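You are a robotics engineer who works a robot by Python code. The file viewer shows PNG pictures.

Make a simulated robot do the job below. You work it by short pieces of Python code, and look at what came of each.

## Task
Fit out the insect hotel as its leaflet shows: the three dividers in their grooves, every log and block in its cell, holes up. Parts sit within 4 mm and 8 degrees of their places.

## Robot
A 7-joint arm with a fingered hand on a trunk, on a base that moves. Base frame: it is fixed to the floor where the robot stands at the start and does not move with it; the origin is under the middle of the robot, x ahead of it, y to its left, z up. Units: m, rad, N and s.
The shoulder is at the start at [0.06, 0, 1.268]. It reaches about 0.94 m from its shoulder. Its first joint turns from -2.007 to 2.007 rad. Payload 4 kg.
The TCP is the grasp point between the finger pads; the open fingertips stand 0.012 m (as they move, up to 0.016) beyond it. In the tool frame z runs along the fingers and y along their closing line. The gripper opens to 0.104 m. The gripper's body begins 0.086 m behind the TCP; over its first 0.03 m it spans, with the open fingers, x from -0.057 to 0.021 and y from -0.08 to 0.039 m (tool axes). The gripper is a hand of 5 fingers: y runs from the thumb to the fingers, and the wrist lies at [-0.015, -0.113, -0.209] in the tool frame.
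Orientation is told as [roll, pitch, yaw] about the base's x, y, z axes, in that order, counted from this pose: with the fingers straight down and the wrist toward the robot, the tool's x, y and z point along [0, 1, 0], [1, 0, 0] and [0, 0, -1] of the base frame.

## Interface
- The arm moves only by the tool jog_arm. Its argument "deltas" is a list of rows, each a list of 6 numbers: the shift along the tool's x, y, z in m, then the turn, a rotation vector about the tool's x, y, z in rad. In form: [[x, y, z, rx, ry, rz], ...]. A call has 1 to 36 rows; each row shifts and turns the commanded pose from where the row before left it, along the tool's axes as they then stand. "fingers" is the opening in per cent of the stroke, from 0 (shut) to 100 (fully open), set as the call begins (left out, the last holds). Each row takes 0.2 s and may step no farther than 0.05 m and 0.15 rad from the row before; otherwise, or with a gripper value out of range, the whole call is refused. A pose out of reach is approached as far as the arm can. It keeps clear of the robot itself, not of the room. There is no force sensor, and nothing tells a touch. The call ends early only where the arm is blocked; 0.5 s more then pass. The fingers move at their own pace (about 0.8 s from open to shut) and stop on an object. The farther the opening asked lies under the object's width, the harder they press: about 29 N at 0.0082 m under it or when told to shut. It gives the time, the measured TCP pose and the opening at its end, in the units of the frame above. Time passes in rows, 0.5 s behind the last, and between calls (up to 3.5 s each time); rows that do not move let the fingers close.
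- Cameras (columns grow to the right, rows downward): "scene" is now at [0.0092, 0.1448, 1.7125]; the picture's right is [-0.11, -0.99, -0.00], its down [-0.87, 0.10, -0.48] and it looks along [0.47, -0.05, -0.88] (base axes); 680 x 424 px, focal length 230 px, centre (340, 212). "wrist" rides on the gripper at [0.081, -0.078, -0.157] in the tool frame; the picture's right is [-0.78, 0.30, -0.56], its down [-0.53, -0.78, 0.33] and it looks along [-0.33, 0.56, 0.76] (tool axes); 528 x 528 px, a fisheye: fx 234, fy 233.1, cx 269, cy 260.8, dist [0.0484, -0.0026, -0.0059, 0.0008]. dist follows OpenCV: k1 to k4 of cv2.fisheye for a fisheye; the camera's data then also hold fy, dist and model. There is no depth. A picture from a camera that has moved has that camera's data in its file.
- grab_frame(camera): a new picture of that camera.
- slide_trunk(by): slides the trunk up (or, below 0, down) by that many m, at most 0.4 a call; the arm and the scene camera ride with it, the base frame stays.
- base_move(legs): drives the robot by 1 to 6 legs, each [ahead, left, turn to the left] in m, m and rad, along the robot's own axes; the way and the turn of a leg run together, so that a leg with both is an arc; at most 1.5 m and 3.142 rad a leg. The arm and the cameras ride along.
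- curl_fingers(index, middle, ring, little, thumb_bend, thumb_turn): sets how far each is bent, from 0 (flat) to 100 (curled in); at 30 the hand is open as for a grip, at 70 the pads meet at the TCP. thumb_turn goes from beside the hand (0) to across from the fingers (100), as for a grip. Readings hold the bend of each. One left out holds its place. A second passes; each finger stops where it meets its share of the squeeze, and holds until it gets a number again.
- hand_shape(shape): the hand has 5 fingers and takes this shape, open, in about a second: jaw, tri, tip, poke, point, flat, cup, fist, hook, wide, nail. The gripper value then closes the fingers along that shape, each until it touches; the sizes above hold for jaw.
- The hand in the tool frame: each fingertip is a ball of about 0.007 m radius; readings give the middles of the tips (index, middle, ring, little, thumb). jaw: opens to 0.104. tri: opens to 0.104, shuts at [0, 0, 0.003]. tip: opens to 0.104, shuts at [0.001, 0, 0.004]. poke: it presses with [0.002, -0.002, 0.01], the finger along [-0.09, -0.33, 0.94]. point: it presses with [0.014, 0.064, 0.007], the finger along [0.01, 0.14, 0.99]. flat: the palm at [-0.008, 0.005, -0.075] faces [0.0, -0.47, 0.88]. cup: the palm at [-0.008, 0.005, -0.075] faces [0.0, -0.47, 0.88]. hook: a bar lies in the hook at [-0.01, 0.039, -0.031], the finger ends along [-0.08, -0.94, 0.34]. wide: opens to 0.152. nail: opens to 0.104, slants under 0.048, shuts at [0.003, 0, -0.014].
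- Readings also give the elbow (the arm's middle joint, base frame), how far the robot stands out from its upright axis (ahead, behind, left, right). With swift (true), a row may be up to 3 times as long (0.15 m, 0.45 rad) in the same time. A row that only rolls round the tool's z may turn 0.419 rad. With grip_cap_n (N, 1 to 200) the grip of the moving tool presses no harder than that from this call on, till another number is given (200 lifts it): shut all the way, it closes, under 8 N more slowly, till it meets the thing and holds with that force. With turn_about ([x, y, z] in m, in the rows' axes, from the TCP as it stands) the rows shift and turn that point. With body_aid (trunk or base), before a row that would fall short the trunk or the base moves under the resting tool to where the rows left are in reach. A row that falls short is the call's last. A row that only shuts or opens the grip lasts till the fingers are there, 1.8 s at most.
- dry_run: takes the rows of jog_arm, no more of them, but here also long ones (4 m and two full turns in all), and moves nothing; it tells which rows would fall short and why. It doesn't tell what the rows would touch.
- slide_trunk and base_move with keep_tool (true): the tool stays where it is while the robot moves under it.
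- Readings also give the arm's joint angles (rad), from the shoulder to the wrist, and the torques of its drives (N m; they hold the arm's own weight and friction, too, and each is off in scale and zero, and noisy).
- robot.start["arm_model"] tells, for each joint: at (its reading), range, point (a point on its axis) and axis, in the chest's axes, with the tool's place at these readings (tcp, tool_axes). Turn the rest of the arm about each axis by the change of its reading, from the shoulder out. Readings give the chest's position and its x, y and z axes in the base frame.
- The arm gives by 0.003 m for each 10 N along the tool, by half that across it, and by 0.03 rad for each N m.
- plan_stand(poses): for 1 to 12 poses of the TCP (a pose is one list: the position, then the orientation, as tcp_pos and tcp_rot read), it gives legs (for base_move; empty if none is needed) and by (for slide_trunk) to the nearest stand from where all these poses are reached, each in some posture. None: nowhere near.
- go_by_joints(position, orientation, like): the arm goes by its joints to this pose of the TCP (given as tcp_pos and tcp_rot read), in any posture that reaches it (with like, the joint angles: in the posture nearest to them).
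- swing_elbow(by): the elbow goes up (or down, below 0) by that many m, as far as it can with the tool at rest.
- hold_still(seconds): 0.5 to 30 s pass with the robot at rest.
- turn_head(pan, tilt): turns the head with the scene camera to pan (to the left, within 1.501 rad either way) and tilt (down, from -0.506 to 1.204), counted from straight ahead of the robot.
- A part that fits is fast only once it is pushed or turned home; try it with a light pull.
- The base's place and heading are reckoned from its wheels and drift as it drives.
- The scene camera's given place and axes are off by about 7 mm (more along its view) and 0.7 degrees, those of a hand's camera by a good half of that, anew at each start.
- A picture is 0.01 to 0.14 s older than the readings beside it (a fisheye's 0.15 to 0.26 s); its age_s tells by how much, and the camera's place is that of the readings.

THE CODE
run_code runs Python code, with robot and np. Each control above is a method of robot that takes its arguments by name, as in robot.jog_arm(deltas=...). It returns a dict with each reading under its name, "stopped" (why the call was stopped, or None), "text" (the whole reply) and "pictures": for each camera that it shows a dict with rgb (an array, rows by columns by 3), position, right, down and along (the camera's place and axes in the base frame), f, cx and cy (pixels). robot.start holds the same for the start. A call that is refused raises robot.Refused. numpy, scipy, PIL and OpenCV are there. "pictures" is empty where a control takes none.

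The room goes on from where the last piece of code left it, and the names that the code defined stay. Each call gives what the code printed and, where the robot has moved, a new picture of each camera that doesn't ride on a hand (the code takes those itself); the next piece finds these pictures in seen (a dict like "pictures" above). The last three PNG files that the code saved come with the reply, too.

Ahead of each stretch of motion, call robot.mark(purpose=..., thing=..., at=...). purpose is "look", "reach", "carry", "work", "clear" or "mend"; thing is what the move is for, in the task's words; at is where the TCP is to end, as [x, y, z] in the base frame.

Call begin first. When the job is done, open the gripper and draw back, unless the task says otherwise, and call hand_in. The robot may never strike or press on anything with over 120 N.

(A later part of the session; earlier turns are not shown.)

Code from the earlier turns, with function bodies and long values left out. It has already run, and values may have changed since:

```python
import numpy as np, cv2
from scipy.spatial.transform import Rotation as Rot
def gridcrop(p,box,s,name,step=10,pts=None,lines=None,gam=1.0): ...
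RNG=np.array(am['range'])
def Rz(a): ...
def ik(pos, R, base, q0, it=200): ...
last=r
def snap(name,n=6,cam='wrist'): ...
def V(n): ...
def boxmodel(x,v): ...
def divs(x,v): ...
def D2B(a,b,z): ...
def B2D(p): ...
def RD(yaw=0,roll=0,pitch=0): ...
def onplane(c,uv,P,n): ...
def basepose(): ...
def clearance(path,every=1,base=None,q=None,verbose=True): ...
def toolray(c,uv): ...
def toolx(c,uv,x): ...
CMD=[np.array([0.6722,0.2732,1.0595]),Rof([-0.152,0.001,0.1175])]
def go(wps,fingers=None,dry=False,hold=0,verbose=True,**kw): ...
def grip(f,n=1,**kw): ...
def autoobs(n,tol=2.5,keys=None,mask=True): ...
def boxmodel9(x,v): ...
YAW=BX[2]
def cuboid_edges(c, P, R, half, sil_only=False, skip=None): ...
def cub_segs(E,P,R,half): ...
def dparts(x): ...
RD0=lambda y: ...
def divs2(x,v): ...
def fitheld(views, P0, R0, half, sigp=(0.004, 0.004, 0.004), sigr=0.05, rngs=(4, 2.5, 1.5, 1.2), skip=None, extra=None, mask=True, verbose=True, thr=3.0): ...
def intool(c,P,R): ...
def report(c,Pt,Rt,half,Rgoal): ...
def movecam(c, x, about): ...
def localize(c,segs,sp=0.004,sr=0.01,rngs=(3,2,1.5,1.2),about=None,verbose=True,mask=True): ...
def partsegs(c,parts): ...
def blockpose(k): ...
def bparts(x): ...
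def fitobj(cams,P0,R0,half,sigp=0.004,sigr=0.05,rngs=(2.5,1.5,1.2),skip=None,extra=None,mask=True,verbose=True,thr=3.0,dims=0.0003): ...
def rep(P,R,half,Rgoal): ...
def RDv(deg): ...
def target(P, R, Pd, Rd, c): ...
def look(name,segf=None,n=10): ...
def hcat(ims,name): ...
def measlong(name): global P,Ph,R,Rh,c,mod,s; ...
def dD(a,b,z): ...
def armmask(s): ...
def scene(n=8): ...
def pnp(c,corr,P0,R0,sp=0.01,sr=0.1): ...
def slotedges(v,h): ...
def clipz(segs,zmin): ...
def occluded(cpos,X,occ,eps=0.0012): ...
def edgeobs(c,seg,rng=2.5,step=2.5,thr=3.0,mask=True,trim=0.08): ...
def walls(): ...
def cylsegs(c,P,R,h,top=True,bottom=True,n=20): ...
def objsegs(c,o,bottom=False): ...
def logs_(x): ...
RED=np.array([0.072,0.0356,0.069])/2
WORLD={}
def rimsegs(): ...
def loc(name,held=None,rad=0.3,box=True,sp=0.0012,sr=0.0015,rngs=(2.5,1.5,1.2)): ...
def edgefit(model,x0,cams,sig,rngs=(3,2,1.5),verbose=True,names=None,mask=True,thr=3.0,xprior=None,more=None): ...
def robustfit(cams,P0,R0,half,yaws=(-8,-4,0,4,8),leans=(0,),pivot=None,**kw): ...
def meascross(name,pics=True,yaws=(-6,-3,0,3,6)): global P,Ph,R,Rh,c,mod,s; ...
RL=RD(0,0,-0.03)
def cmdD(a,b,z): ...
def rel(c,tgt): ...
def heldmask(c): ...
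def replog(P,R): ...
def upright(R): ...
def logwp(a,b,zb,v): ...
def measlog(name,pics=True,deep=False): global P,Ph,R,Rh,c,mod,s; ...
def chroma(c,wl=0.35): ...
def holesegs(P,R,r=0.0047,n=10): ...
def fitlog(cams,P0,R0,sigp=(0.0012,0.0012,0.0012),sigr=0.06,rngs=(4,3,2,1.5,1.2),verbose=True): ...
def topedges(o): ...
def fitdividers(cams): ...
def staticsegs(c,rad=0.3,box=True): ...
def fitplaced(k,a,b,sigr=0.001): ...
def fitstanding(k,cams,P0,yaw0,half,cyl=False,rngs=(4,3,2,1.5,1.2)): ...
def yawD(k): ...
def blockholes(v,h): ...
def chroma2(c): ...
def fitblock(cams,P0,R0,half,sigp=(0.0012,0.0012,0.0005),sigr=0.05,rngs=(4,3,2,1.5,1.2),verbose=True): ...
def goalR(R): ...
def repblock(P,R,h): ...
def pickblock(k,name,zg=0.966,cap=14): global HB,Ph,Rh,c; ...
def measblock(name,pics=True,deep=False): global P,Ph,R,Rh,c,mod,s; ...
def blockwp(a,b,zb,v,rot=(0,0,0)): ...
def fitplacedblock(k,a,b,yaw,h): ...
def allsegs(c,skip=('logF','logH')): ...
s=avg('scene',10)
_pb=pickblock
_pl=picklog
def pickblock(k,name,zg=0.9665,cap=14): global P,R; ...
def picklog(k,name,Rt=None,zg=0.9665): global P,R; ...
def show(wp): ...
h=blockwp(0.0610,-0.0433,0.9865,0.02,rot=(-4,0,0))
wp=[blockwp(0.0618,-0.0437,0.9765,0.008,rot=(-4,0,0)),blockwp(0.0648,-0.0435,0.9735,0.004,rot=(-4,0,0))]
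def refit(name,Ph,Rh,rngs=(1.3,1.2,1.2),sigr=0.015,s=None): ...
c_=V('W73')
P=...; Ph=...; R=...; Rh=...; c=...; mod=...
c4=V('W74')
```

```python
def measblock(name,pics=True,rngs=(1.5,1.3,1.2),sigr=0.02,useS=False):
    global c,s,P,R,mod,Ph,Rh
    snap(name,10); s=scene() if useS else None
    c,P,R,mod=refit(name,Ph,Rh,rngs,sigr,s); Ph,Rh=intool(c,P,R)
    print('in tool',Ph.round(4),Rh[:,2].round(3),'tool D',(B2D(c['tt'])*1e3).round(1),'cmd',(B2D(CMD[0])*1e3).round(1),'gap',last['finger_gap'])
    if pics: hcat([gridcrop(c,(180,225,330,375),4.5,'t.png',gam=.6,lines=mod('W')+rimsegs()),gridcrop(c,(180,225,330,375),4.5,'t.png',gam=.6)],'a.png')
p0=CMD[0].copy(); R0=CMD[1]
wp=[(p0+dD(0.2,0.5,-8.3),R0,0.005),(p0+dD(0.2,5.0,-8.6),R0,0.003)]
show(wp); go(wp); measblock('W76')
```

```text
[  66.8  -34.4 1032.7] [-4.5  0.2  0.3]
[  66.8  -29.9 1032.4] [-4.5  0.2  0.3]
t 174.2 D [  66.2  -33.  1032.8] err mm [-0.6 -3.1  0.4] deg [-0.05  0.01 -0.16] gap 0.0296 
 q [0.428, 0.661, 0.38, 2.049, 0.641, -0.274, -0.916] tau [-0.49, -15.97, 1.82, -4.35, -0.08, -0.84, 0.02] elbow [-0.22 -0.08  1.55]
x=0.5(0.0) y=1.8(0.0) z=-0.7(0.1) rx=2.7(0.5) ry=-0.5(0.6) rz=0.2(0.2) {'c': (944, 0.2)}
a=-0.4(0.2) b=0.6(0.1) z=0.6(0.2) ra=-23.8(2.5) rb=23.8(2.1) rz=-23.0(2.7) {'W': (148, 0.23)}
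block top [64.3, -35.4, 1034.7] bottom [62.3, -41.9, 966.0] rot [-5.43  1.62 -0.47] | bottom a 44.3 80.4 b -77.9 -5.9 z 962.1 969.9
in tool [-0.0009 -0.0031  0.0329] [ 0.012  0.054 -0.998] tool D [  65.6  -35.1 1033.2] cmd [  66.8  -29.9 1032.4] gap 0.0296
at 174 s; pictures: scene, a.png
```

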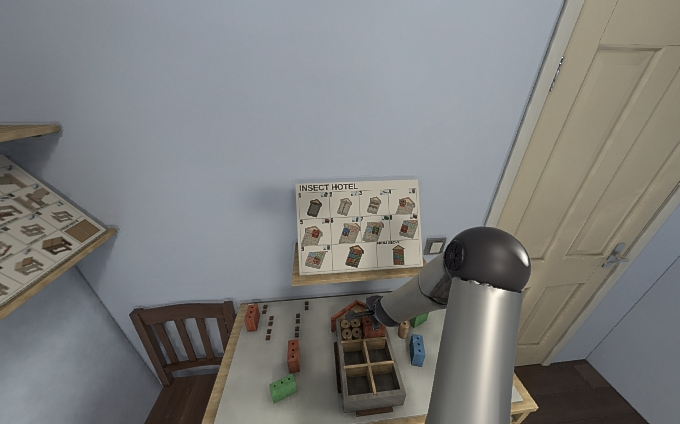

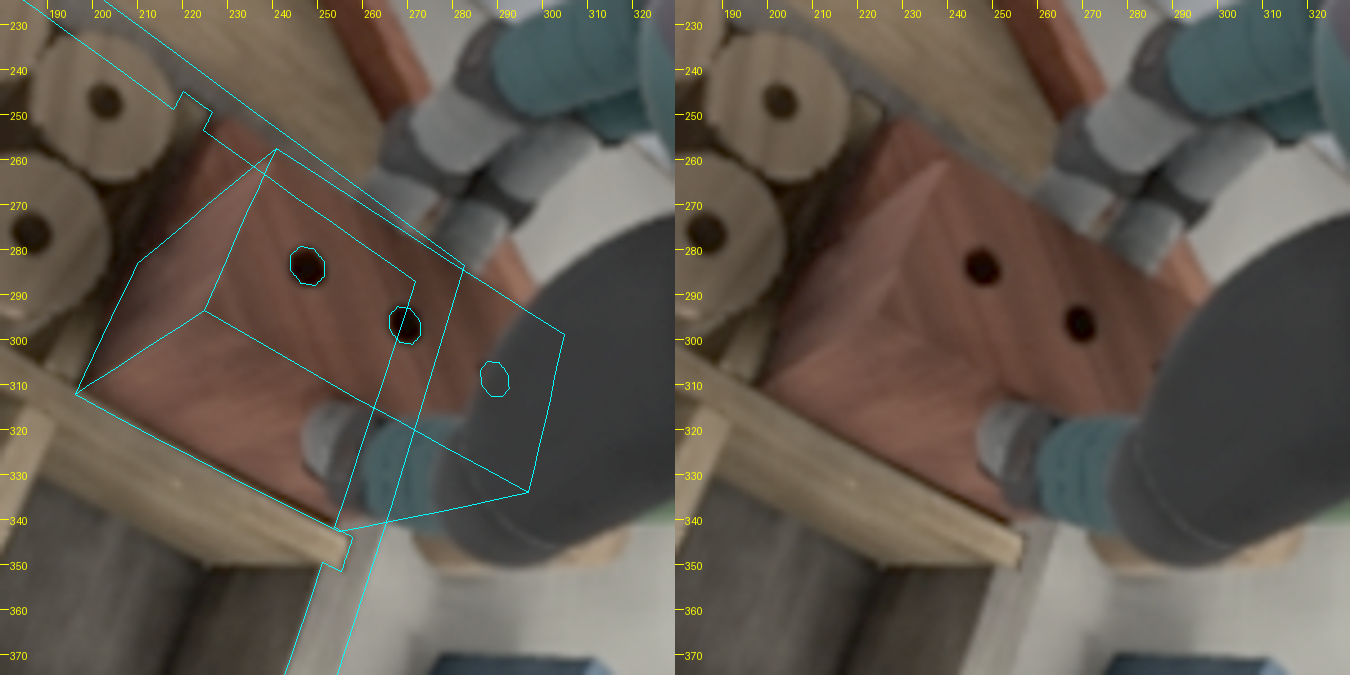

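```python
im=c['rgb'].astype(float); rg=im[...,0]-im[...,1]
for (u,v) in [(225,315),(240,328),(210,290),(215,330),(235,340),(225,328),(258,348),(200,305)]: print((u,v),im[v,u])
cc=dict(c); cc['rgb']=np.clip(np.dstack([rg*6]*3),0,255).astype(np.uint8)
hcat([gridcrop(c,(185,280,265,360),8,'t.png',gam=.6,lines=rimsegs()+topedges(WORLD['cF'])+topedges(WORLD['long'])),gridcrop(cc,(185,280,265,360),8,'t.png',gam=1)],'a.png')
```

```text
(225, 315) [78. 47. 35.]
(240, 328) [73. 42. 33.]
(210, 290) [29. 17. 14.]
(215, 330) [78. 65. 47.]
(235, 340) [101.  83.  60.]
(225, 328) [70. 58. 45.]
(258, 348) [80. 73. 64.]
(200, 305) [16. 10.  6.]
at 174 s; pictures: a.png
```

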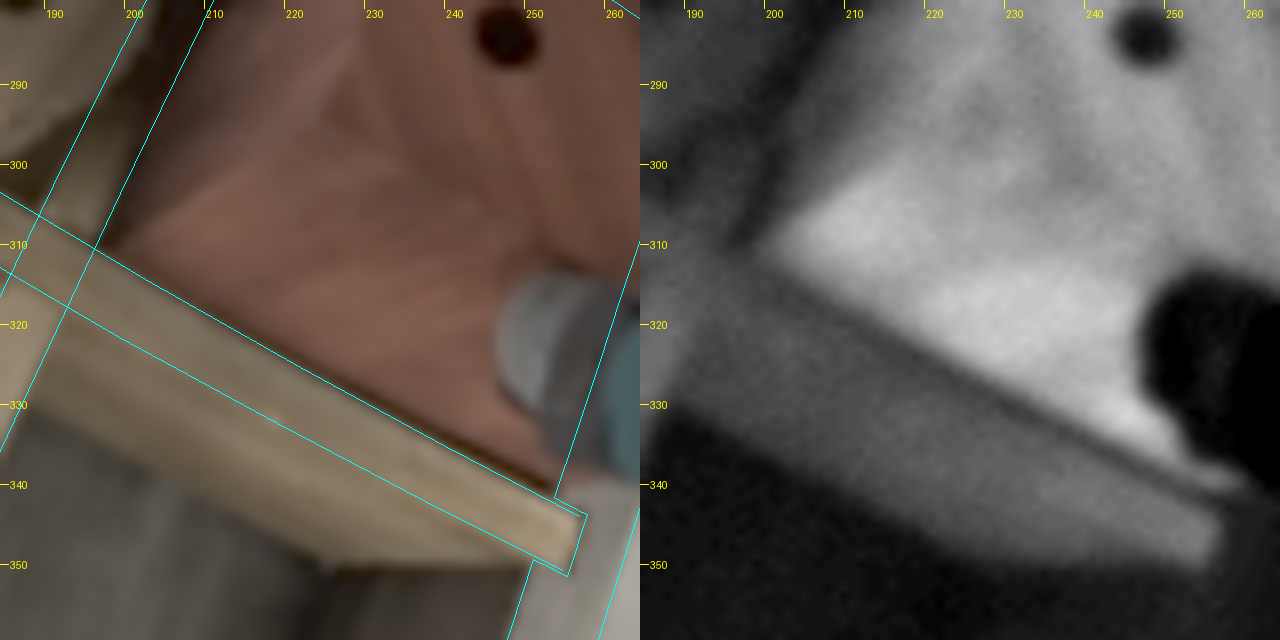

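```python
p0=CMD[0].copy(); R0=CMD[1]
def about(p,Rc,piv,deg,shift):
    # turn the commanded pose about a point (given as offset from the TCP), then shift (mm, D axes)
    dR=RDv(deg); return (p+piv-dR@piv+dD(*shift),dR@Rc)
piv=dD(0,-5,-67.5)
w1=(p0+dD(0,0,-6),R0,0.004)
w2=about(p0,R0,piv,(4.3,0,0),(0,-2.0,-14))+(0.004,)
wp=[w1,w2]; show(wp); go(wp); measblock('W77')
```

```text
[  66.8  -29.9 1026.4] [-4.5  0.2  0.3]
[  66.8  -36.9 1018.6] [-0.2  0.2  0.3]
t 175.8 D [  65.6  -39.5 1019.9] err mm [-1.1 -2.6  1.3] deg [-0.05 -0.02  0.3 ] gap 0.0296 
 q [0.579, 0.737, 0.492, 2.037, 0.51, -0.265, -0.862] tau [0.42, -15.59, 2.92, -4.29, -0.22, -0.68, 0.01] elbow [-0.22 -0.12  1.53]
x=0.3(0.0) y=0.3(0.0) z=-0.9(0.1) rx=6.3(0.5) ry=1.7(0.6) rz=4.7(0.2) {'c': (935, 0.26)}
a=0.2(0.2) b=-0.2(0.2) z=-0.4(0.3) ra=11.1(4.8) rb=-30.9(6.6) rz=5.9(4.0) {'W': (110, 0.21)}
block top [64.4, -40.3, 1021.9] bottom [64.8, -41.2, 952.9] rot [-0.78 -0.29  0.05] | bottom a 46.9 82.6 b -77.2 -5.2 z 952.4 953.5
in tool [-0.0008 -0.0018  0.0334] [ 0.001  0.023 -1.   ] tool D [  65.4  -39.6 1020.9] cmd [  66.8  -36.9 1018.6] gap 0.0296
at 176 s; pictures: scene, a.png
```

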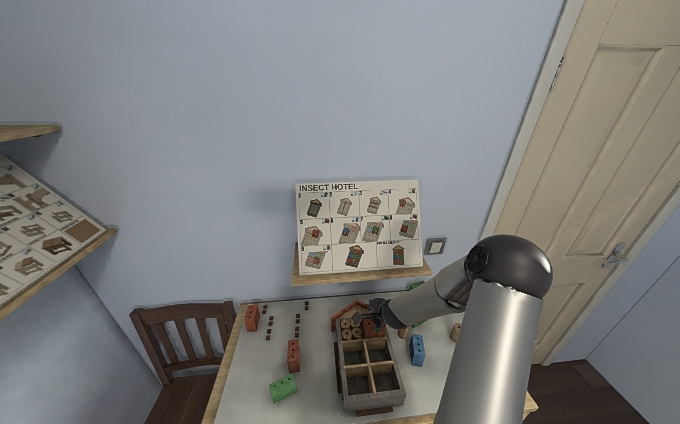

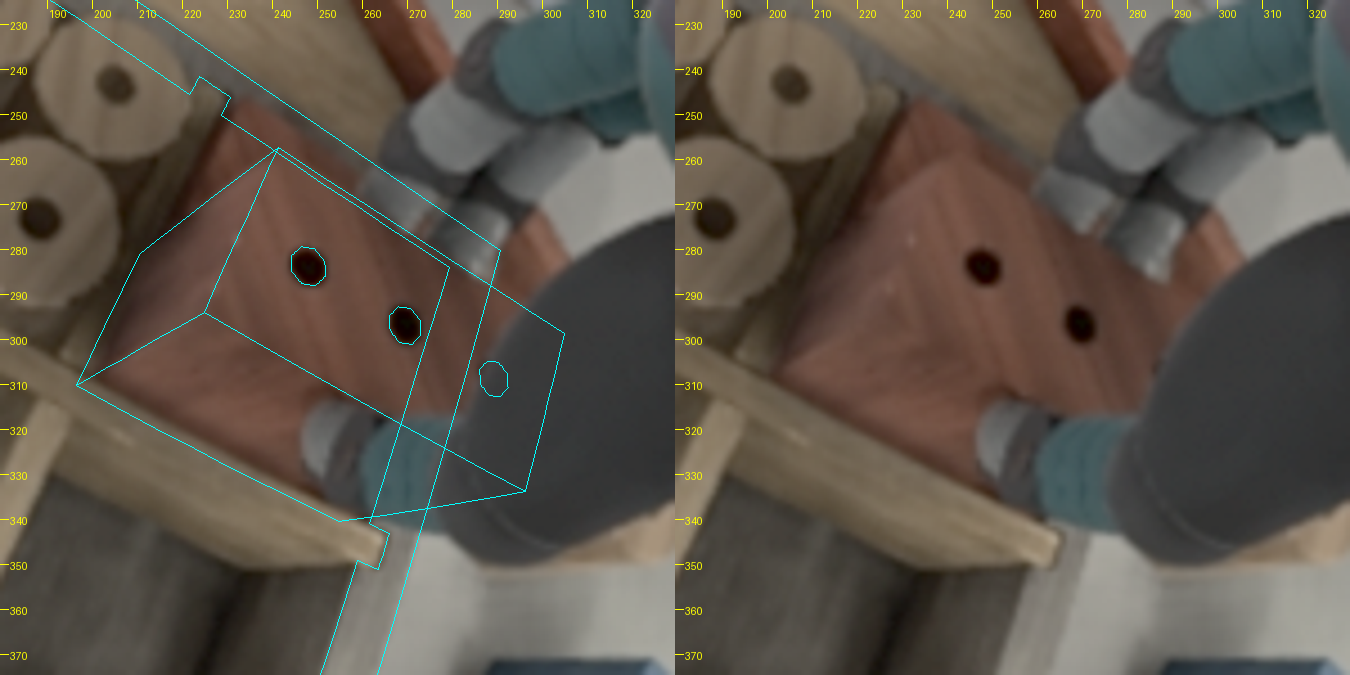

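```python
p0=CMD[0].copy(); R0=CMD[1]
go([(p0+dD(-0.6,-1.0,-26.2),R0,0.008)])
measblock('W78',pics=False)
robot.mark(purpose='clear',thing='red block',at=[float(v) for v in CMD[0]+[0,0,0.02]])
grip(42)
snap('W79',8); c=loc('W79'); m=fitplacedblock('R2',0.0638,-0.0408,np.pi/2,RED)
hcat([gridcrop(c,(180,205,340,375),4,'t.png',gam=.6,lines=m+rimsegs()),gridcrop(c,(180,205,340,375),4,'t.png',gam=.6)],'a.png')
```

```text
t 177.1 D [ 65.2 -39.1 994.5] err mm [-1.  -1.1  2.1] deg [-0.11 -0.13  0.13] gap 0.0295 
 q [0.597, 0.824, 0.508, 2.019, 0.456, -0.326, -0.853] tau [0.61, -16.25, 3.18, -4.04, -0.34, -1.07, 0.02] elbow [-0.2  -0.14  1.51]
x=-0.4(0.0) y=1.8(0.0) z=-2.0(0.1) rx=-1.0(0.5) ry=4.3(0.6) rz=0.6(0.2) {'c': (828, 0.18)}
a=-0.0(0.2) b=0.1(0.1) z=-0.1(0.3) ra=2.2(6.6) rb=-6.1(6.7) rz=-10.1(4.5) {'W': (102, 0.19)}
block top [64.8, -41.6, 997.1] bottom [65.8, -41.9, 928.1] rot [-0.22 -0.83 -0.41] | bottom a 47.7 83.8 b -78.0 -5.8 z 927.7 928.5
in tool [-0.0006 -0.0016  0.0335] [-0.001  0.017 -1.   ] tool D [ 65.8 -41.  996.1] cmd [ 66.2 -37.9 992.4] gap 0.0295
t 178.6 gap 0.0426 bend [53.0, 53.0, 95.0, 97.0, 55.0, 100.0] tips [[0.0086, 0.028, 0.0031], [-0.0092, 0.0281, 0.0048], [0.0001, -0.0303, 0.0032]] D [ 66.4 -41.5 993.9] None
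x=0.8(0.0) y=1.0(0.0) z=-0.8(0.1) rx=2.1(0.4) ry=-0.6(0.6) rz=0.8(0.2) {'c': (1002, 0.27)}
R2 block top [64.7, -40.6, 979.0] bottom [64.4, -40.9, 910.0] rot [-0.21  0.2   0.17] | bottom a 46.5 82.3 b -76.9 -4.8 z 909.8 910.1
at 179 s; pictures: scene, a.png
```

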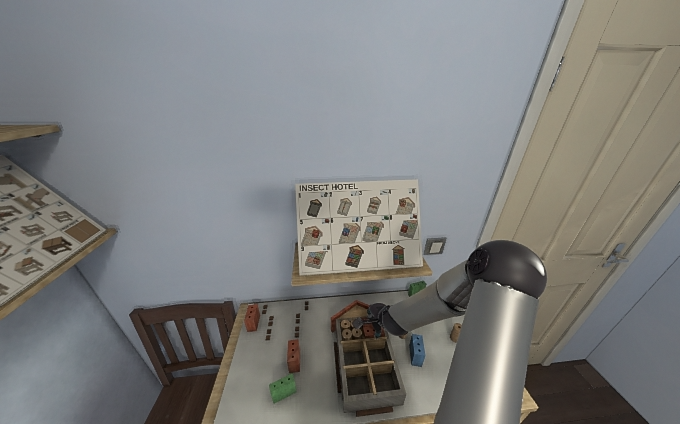

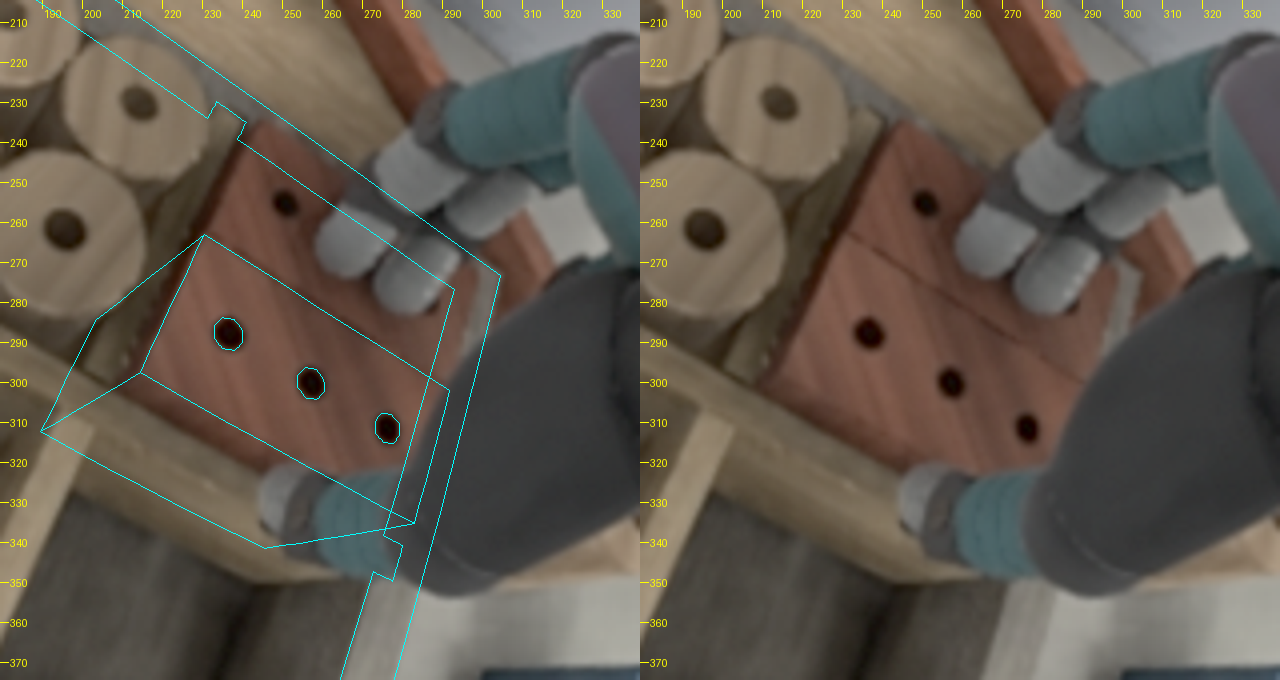

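```python
def reachwp(k,yawdeg,rise=0.018,zpre=0.992,zt=1.02,pitch=-0.03,mid=None):
    o=WORLD[k]; Rg=RD(np.radians(yawdeg),0,pitch); p0=CMD[0].copy()
    wp=[(p0+[0,0,rise],CMD[1],0.02)]+(mid or [])
    d=p0[:2]-o[0][:2]; d/=np.linalg.norm(d)
    wp+=[(np.r_[o[0][:2]+d*0.012,zt-0.006],Rg),(np.r_[o[0][:2],zpre],Rg,0.015)]
    return wp
wp=reachwp('b1',74.5); show(wp)
q=clearance(go(wp,dry=True))
# look ahead: grasp and placing at yaw 90
for pos,y in [(D2B(0.0055,-0.185,0.966),74.5),(D2B(0,0.059,1.05),90),(D2B(0,0.059,0.985),90)]:
    q,e,pts=ik(pos,RD(np.radians(y),0,-0.03),basepose(),q); print(q.round(2),round(e,4),B2D(pts[3]).round(2))
print(RNG.round(2).tolist())
```

```text
[  66.2  -37.9 1010.4] [-0.2  0.2  0.3]
[  10.1 -173.9 1014. ] [ 0.  -0.  74.5]
[   5.5 -185.   992. ] [ 0.  -0.  74.5]
15 every row is in reach
{} ik err 0.0 q end [ 1.21  1.19  0.87  1.5  -0.21  0.96 -1.81] elbow D [-0.3 -0.3  1.4]
[ 1.2   1.24  0.85  1.48 -0.23  0.93 -1.83] 0.0 [-0.29 -0.3   1.38]
[ 0.87  1.01  1.    1.8  -0.18  0.75 -1.57] 0.0 [-0.22 -0.22  1.46]
[ 0.82  1.14  0.9   1.78 -0.24  0.65 -1.61] 0.0 [-0.2  -0.23  1.41]
[[-1.95, 1.95], [-0.31, 2.71], [-2.57, 2.57], [0.03, 2.65], [-2.86, 2.86], [-2.01, 2.01], [-3.0, 3.0]]
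at 179 s; pictures: scene
```

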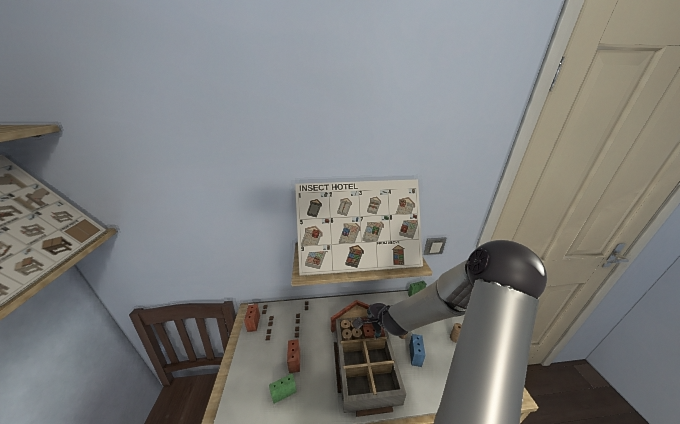

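```python
robot.mark(purpose='reach',thing='blue block',at=[float(v) for v in np.r_[WORLD['b1'][0][:2],0.9665]])
go(wp,fingers=50)
snap('W80',8); c=loc('W80',rad=0.35,sp=0.002,sr=0.003,rngs=(3,2,1.5,1.2))
print((B2D(c['tt'])*1e3).round(1))
gridcrop(c,(60,120,400,460),3,'a.png',gam=.7,lines=allsegs(c,skip=('r1','r3','g1')))
```

```text
t 182.7 D [   3.5 -187.7  992.1] err mm [-2.  -2.7  0.1] deg [ 0.16 -0.28  0.  ] gap 0.0501 
 q [1.236, 1.215, 0.909, 1.499, -0.262, 0.969, -1.789] tau [-0.41, -19.2, 6.1, -2.13, 0.79, 0.15, 0.0] elbow [-0.31 -0.31  1.39]
x=-0.6(0.0) y=1.6(0.1) z=0.2(0.1) rx=0.4(0.4) ry=4.3(0.6) rz=-0.1(0.2) {'c': (702, 0.32)}
[   3.4 -189.1  992.4]
at 183 s; pictures: scene, a.png
```

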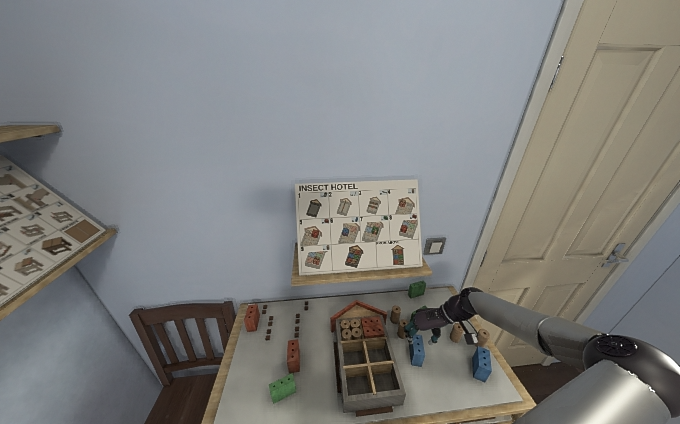

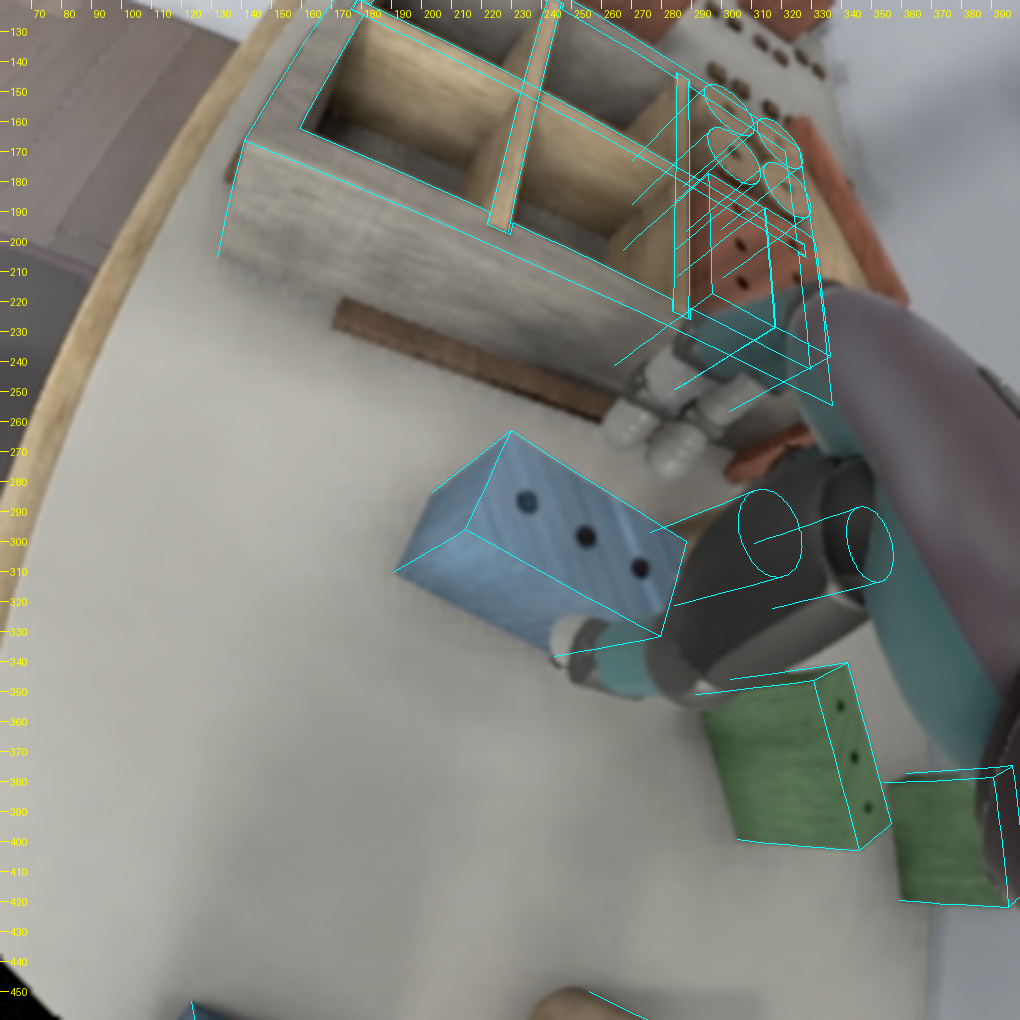

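```python
_ch2=chroma2; COL='blue'
def chroma2(c):
    q=dict(c); f=c['rgb'].astype(np.float32); Rr,G,B=f[...,0],f[...,1],f[...,2]
    if COL=='blue': ch=(B-Rr)*2
    elif COL=='green': ch=(G-Rr)*3
    else: ch=(Rr-G)*3
    q['rgb']=np.stack([f.mean(2)*0.35,ch,0*ch],2); return q
pickblock('b1','W81')
gridcrop(c,(180,225,330,375),5,'a.png',gam=.7,lines=objsegs(c,(P,R,HB)))
```

```text
block at [   5.6 -184.9  932.4] was [   5.5 -185.   933. ]
t 185.8 gap 0.0311 bend [58.0, 58.0, 100.0, 100.0, 58.0, 100.0] tips [[0.0086, 0.0234, 0.0036], [-0.0093, 0.0237, 0.0032], [-0.0005, -0.0236, 0.0027]] D [   5.  -183.2  966.6] None
x=-0.7(0.0) y=1.1(0.0) z=0.3(0.1) rx=-0.7(0.4) ry=0.4(0.5) rz=-1.9(0.3) {'c': (708, 0.28)}
a=0.6(0.1) b=1.5(0.1) z=0.2(0.2) ra=-25.2(1.5) rb=2.1(1.7) rz=-16.2(2.1) {'W': (159, 0.17)}
block top [6.2, -183.3, 967.1] bottom [6.1, -185.1, 898.1] rot [ -1.45  -0.09 -16.12] | bottom a -33.4 45.6 b -212.2 -158.0 z 897.5 898.8
true tool [   5.8 -183.5  966.4] in tool [-0.0005 -0.0018  0.0337]
at 186 s; pictures: scene, a.png
```

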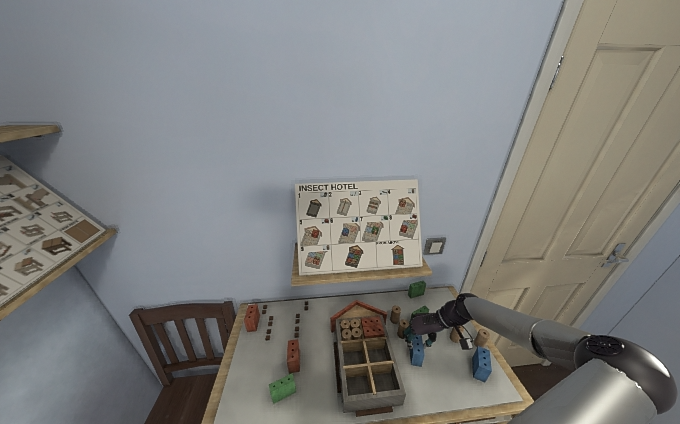

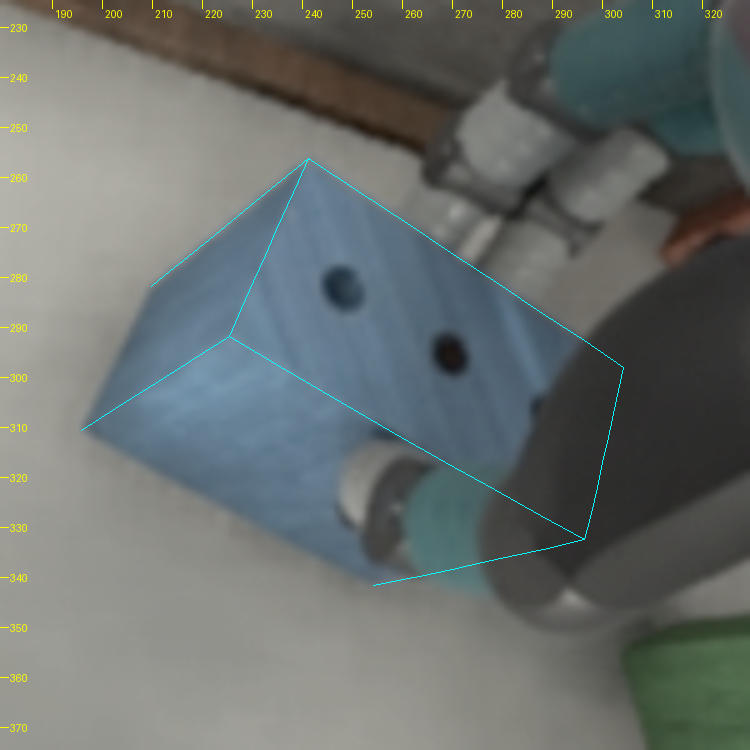

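```python
p0=CMD[0].copy()
h=blockwp(0.0022,0.053,0.9755,0.015,rot=(0,-4,0))
wp=[(p0+[0,0,0.02],CMD[1],0.02),(p0+dD(-2,8,80),CMD[1]),(h[0]+dD(-2,-175,10),h[1]),(h[0]+dD(0,-20,9),h[1]),h]
show(wp); assert np.linalg.norm(B2D(h[0])-[0.0,0.053,1.043])<0.012
clearance(go(wp,dry=True))
robot.mark(purpose='carry',thing='blue block',at=[float(v) for v in D2B(0.0,0.059,0.984)])
go(wp)
measblock('W82',rngs=(2.5,1.5,1.2))
```

```text
[   7.8 -180.5  986.1] [ 0.  -0.  74.8]
[   5.8 -172.5 1046.1] [ 0.  -0.  74.8]
[  -3.  -119.3 1053.3] [-1.8 -4.  90.9]
[-1.0000e+00  3.5700e+01  1.0523e+03] [-1.8 -4.  90.9]
[-1.0000e+00  5.5700e+01  1.0433e+03] [-1.8 -4.  90.9]
12 every row is in reach
{'shelf': (0.054, 3, 6)} ik err 0.0 q end [ 0.93  1.06  1.04  1.84 -0.23  0.7  -1.6 ] elbow D [-0.23 -0.24  1.44]
t 189.1 D [  -1.3   52.3 1044.3] err mm [-0.3 -3.4  1. ] deg [ 0.19 -0.21  0.14] gap 0.0304 
 q [0.941, 1.047, 1.038, 1.845, -0.225, 0.7, -1.623] tau [0.25, -15.3, 6.24, -2.64, 0.7, -0.01, -0.04] elbow [-0.24 -0.24  1.44]
x=-1.1(0.0) y=2.4(0.0) z=0.5(0.0) rx=2.4(0.4) ry=0.5(0.5) rz=1.1(0.2) {'c': (1019, 0.26)}
a=0.1(0.1) b=-0.2(0.2) z=0.3(0.2) ra=-3.1(1.8) rb=2.0(1.8) rz=8.6(2.1) {'W': (160, 0.21)}
block top [-2.0, 50.3, 1045.3] bottom [2.8, 49.9, 976.5] rot [-0.34 -3.91  0.69] | bottom a -33.4 38.9 b 31.7 68.2 z 973.9 979.1
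in tool [-0.0005 -0.0021  0.0335] [-0.001  0.061 -0.998] tool D [  -2.4   50.4 1044.3] cmd [-1.0000e+00  5.5700e+01  1.0433e+03] gap 0.0304
at 189 s; pictures: scene, a.png
```

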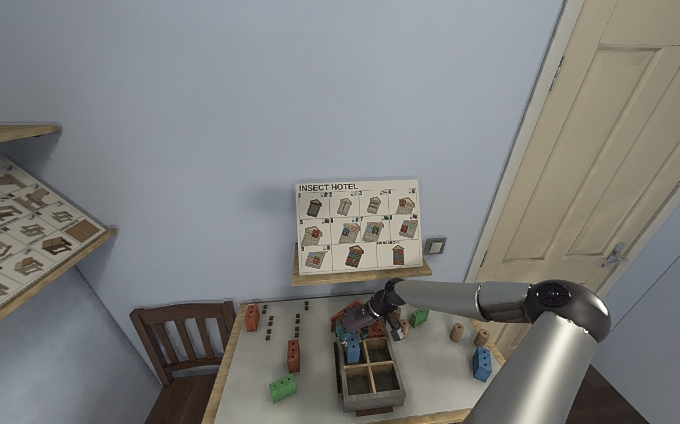

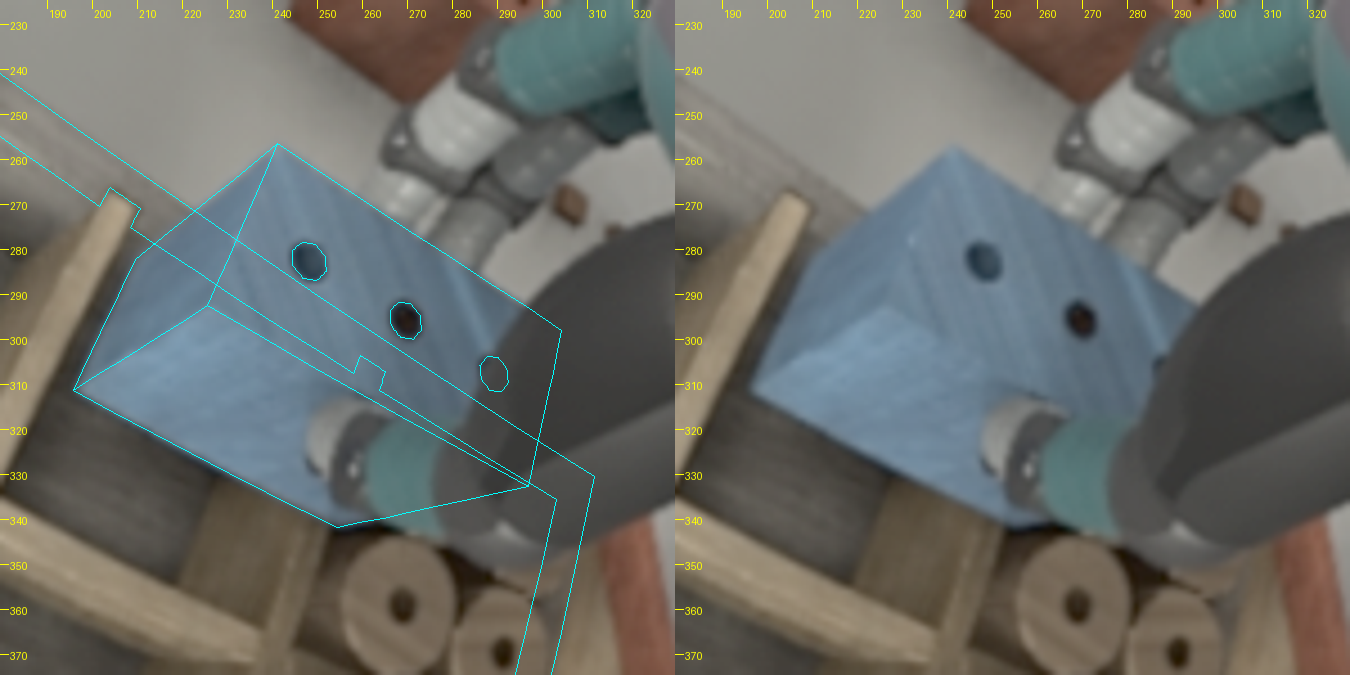

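```python
np.set_printoptions(suppress=True)
w1=blockwp(0.0024,0.051,0.9668,0.005,rot=(0,-4,0)); w2=blockwp(-0.0028,0.052,0.9663,0.003,rot=(0,-4,0))
wp=[w1,w2]; show(wp); go(wp); measblock('W83')
```

```text
[  -1.4   56.4 1033.6] [-1.6 -4.4 90.2]
[  -6.6   57.4 1033.1] [-1.6 -4.4 90.2]
t 190.5 D [  -8.    53.5 1033.2] err mm [-1.4 -3.9  0.1] deg [ 0.28 -0.12 -0.09] gap 0.0304 
 q [0.948, 1.066, 1.026, 1.869, -0.229, 0.658, -1.627] tau [0.68, -15.98, 6.1, -1.71, 0.6, 0.02, -0.01] elbow [-0.24 -0.24  1.44]
x=-1.4(0.0) y=1.4(0.0) z=-0.8(0.0) rx=1.2(0.4) ry=0.9(0.5) rz=1.2(0.2) {'c': (979, 0.25)}
a=0.1(0.1) b=-0.3(0.2) z=0.0(0.2) ra=4.2(1.8) rb=-2.6(2.6) rz=1.0(2.3) {'W': (146, 0.19)}
block top [-6.7, 52.8, 1035.2] bottom [-1.7, 53.3, 966.4] rot [ 0.4  -4.16 -0.2 ] | bottom a -37.6 34.3 b 35.3 71.2 z 963.7 969.2
in tool [-0.0007 -0.0022  0.0334] [ 0.002  0.057 -0.998] tool D [  -7.3   53.1 1034.2] cmd [  -6.6   57.4 1033.1] gap 0.0304
at 191 s; pictures: scene, a.png
```

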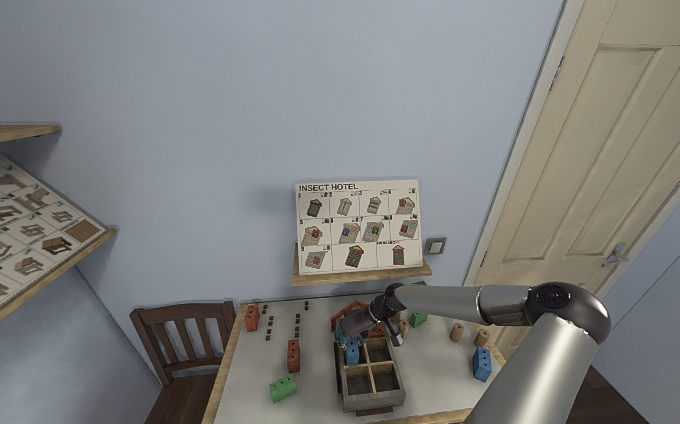

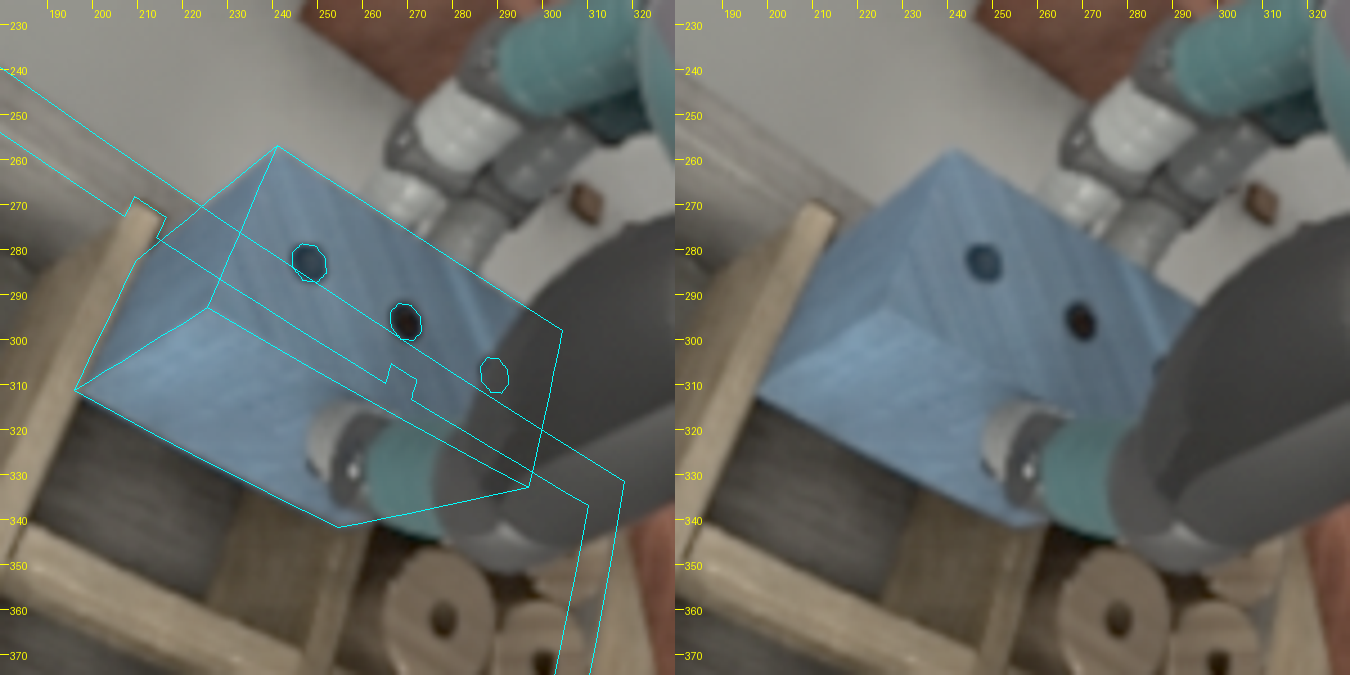

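```python
wp=[blockwp(-0.0012,0.0535,0.9605,0.004,rot=(0,-4,0)),blockwp(0.0004,0.0545,0.952,0.005),blockwp(0.0004,0.058,0.930,0.008)]
show(wp); go(wp); measblock('W84')
```

```text
[  -6.    58.1 1027.2] [-1.8 -3.9 90.4]
[   0.4   59.1 1018.9] [ 1.3 -0.8 90.4]
[  0.4  62.6 996.9] [ 1.3 -0.8 90.4]
t 192.5 D [ -0.1  59.9 998.8] err mm [-0.5 -2.7  1.9] deg [ 0.02 -0.17 -0.  ] gap 0.0304 
 q [0.853, 1.143, 0.948, 1.78, -0.246, 0.688, -1.604] tau [-0.23, -16.37, 6.0, -1.95, 0.61, 0.0, -0.02] elbow [-0.21 -0.23  1.41]
x=0.3(0.0) y=2.5(0.0) z=-2.0(0.0) rx=-0.0(0.4) ry=1.8(0.6) rz=-0.3(0.2) {'c': (916, 0.28)}
a=0.1(0.1) b=0.1(0.2) z=-0.1(0.2) ra=5.2(2.1) rb=6.4(4.1) rz=2.0(2.9) {'W': (124, 0.17)}
block top [-0.8, 57.1, 1001.7] bottom [-1.2, 57.2, 932.7] rot [0.12 0.34 0.21] | bottom a -37.3 34.9 b 39.3 75.2 z 932.4 932.9
in tool [-0.0007 -0.002   0.0335] [-0.004  0.051 -0.999] tool D [  -1.6   57.3 1000.8] cmd [  0.4  62.6 996.9] gap 0.0304
at 193 s; pictures: scene, a.png
```

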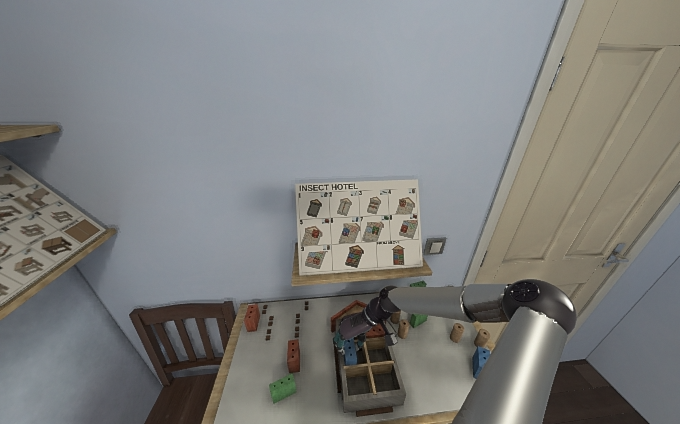

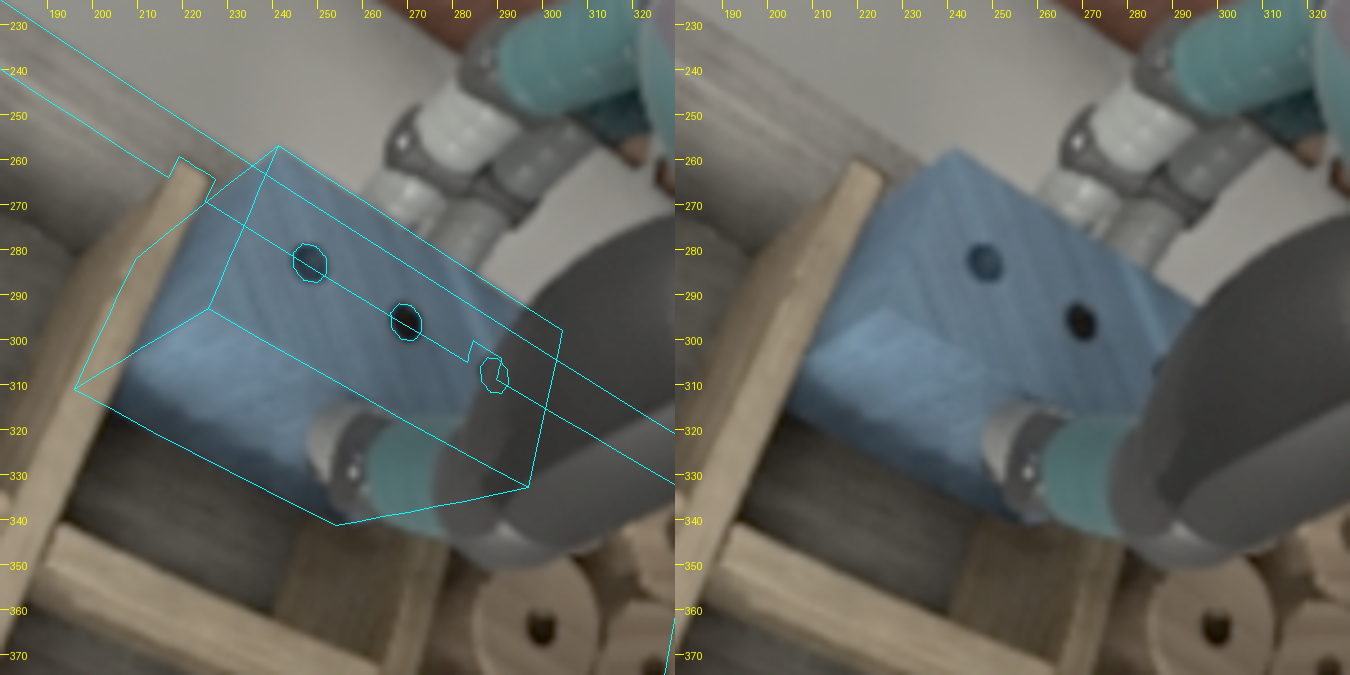

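```python
p0=CMD[0].copy(); R0=CMD[1]
go([(p0+dD(0.6,3.4,-17.0),R0,0.006)])
measblock('W85',pics=False)
```

```text
t 193.7 D [ -0.6  61.9 981.4] err mm [-1.5 -4.1  1.5] deg [ 0.02 -0.17 -0.06] gap 0.0304 
 q [0.833, 1.178, 0.923, 1.77, -0.262, 0.66, -1.613] tau [-1.16, -16.05, 6.19, -1.33, 0.75, -0.02, -0.04] elbow [-0.2  -0.24  1.4 ]
x=0.2(0.0) y=2.2(0.0) z=-1.9(0.0) rx=0.7(0.3) ry=2.0(0.6) rz=0.6(0.2) {'c': (910, 0.32)}
a=-0.3(0.1) b=-0.3(0.2) z=0.2(0.2) ra=1.9(2.6) rb=-7.5(5.2) rz=-6.8(3.5) {'W': (123, 0.23)}
block top [-0.5, 59.6, 984.7] bottom [-0.4, 59.9, 915.7] rot [ 0.22 -0.1  -0.21] | bottom a -36.5 35.7 b 42.0 77.8 z 915.5 915.8
in tool [-0.0006 -0.0022  0.0333] [ 0.003  0.05  -0.999] tool D [ -1.   60.2 983.5] cmd [  1.   66.  979.9] gap 0.0304
at 194 s; pictures: scene
```

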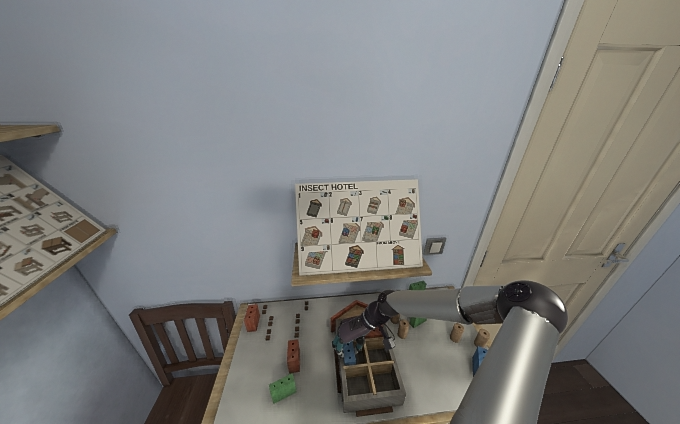

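```python
robot.mark(purpose='clear',thing='blue block',at=[float(v) for v in CMD[0]+[0,0,0.025]])
grip(44)
snap('W86',8); c=loc('W86'); m=fitplacedblock('B1',-0.0003,0.0597,0,RED)
hcat([gridcrop(c,(180,205,340,375),4,'t.png',gam=.6,lines=m+rimsegs()),gridcrop(c,(180,205,340,375),4,'t.png',gam=.6)],'a.png')
wp=reachwp('b2',59.2,rise=0.028); show(wp)
q=clearance(go(wp,dry=True))
q,e,pts=ik(np.r_[WORLD['b2'][0][:2],0.966],wp[-1][1],basepose(),q); print(q.round(2),e,B2D(pts[3]).round(2))
```

```text
t 195.1 gap 0.0464 bend [52.0, 52.0, 96.0, 97.0, 52.0, 100.0] tips [[0.0091, 0.0298, 0.0044], [-0.0085, 0.0302, 0.0036], [-0.0007, -0.0303, 0.0025]] D [ -0.1  63.3 980.2] None
x=0.0(0.0) y=1.9(0.0) z=-0.9(0.0) rx=2.2(0.3) ry=1.2(0.5) rz=1.0(0.2) {'c': (1120, 0.29)}
B1 block top [-0.1, 58.4, 980.5] bottom [-0.1, 58.4, 911.5] rot [0.02 0.05 0.09] | bottom a -36.2 35.9 b 40.6 76.3 z 911.4 911.5
[   1.    66.  1007.9] [ 1.3 -0.8 90.4]
[ -60.4 -372.  1014. ] [ 0.  -0.  59.2]
[ -62.1 -383.9  992. ] [ 0.  -0.  59.2]
16 every row is in reach
{'shelf': (0.047, 0, 0)} ik err 0.0 q end [ 1.44  1.3   0.83  1.14 -0.21  1.21 -1.92] elbow D [-0.37 -0.33  1.36]
[ 1.43  1.34  0.82  1.12 -0.23  1.18 -1.94] 1.9755911311651208e-08 [-0.37 -0.33  1.35]
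at 195 s; pictures: scene, a.png
```

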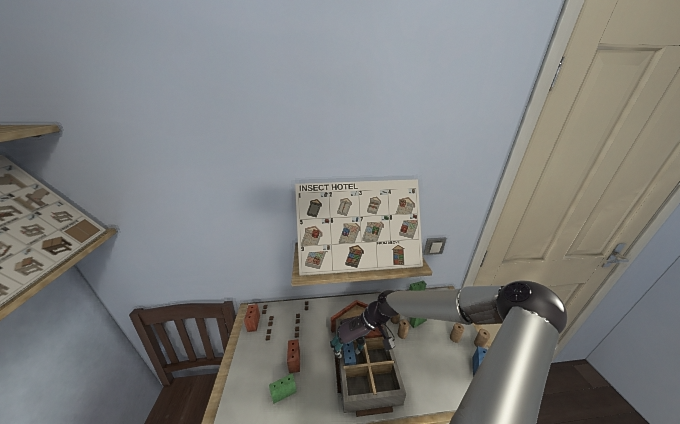

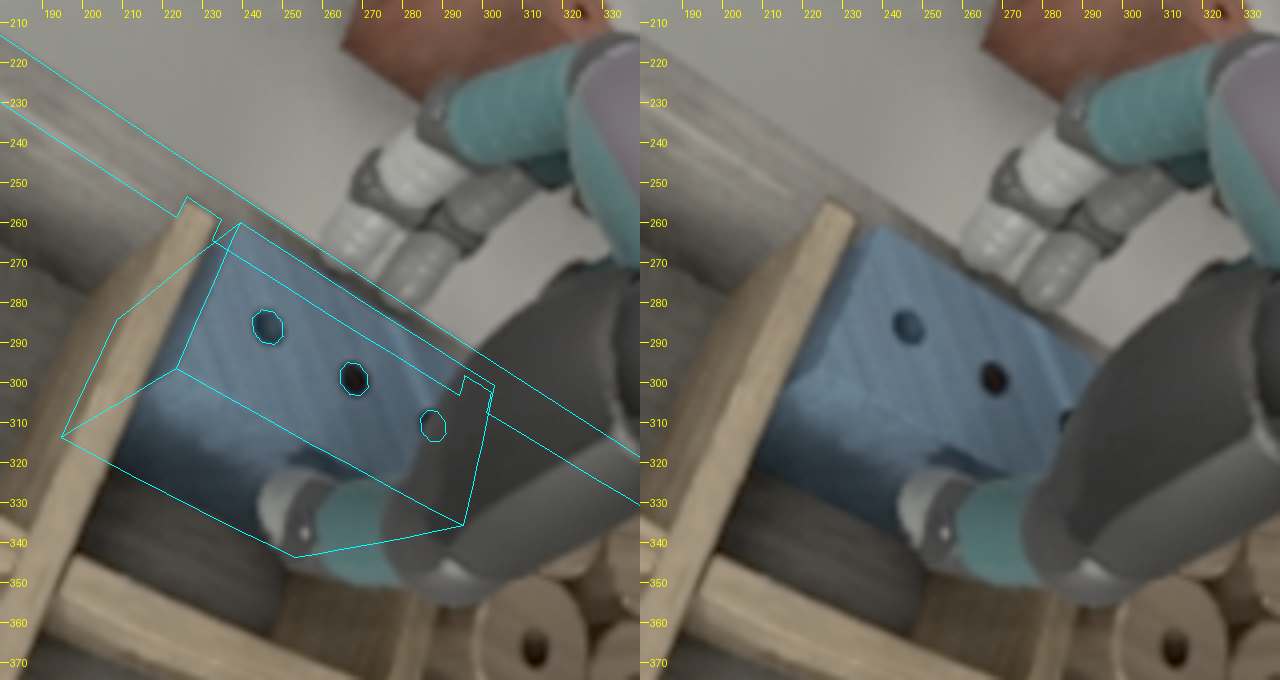

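```python
robot.mark(purpose='reach',thing='blue block',at=[float(v) for v in np.r_[WORLD['b2'][0][:2],0.9665]])
go(wp,fingers=50)
snap('W87',8); c=loc('W87',rad=0.45,sp=0.002,sr=0.003,rngs=(3,2,1.5,1.2))
print((B2D(c['tt'])*1e3).round(1))
gridcrop(c,(100,90,460,450),2.8,'a.png',gam=.7,lines=allsegs(c,skip=('r1','r3','g1')))
```

```text
t 199.6 D [ -63.5 -384.7  991.9] err mm [-1.4 -0.8 -0.1] deg [ 0.16 -0.29  0.41] gap 0.0518 
 q [1.447, 1.299, 0.845, 1.147, -0.22, 1.211, -1.922] tau [0.55, -21.93, 5.43, -3.04, 0.83, 0.27, 0.02] elbow [-0.38 -0.33  1.36]
x=0.5(0.1) y=1.1(0.1) z=0.2(0.2) rx=1.1(0.6) ry=2.6(0.6) rz=0.2(0.4) {'c': (550, 0.24)}
[ -64.3 -385.7  991.9]
at 200 s; pictures: scene, a.png
```

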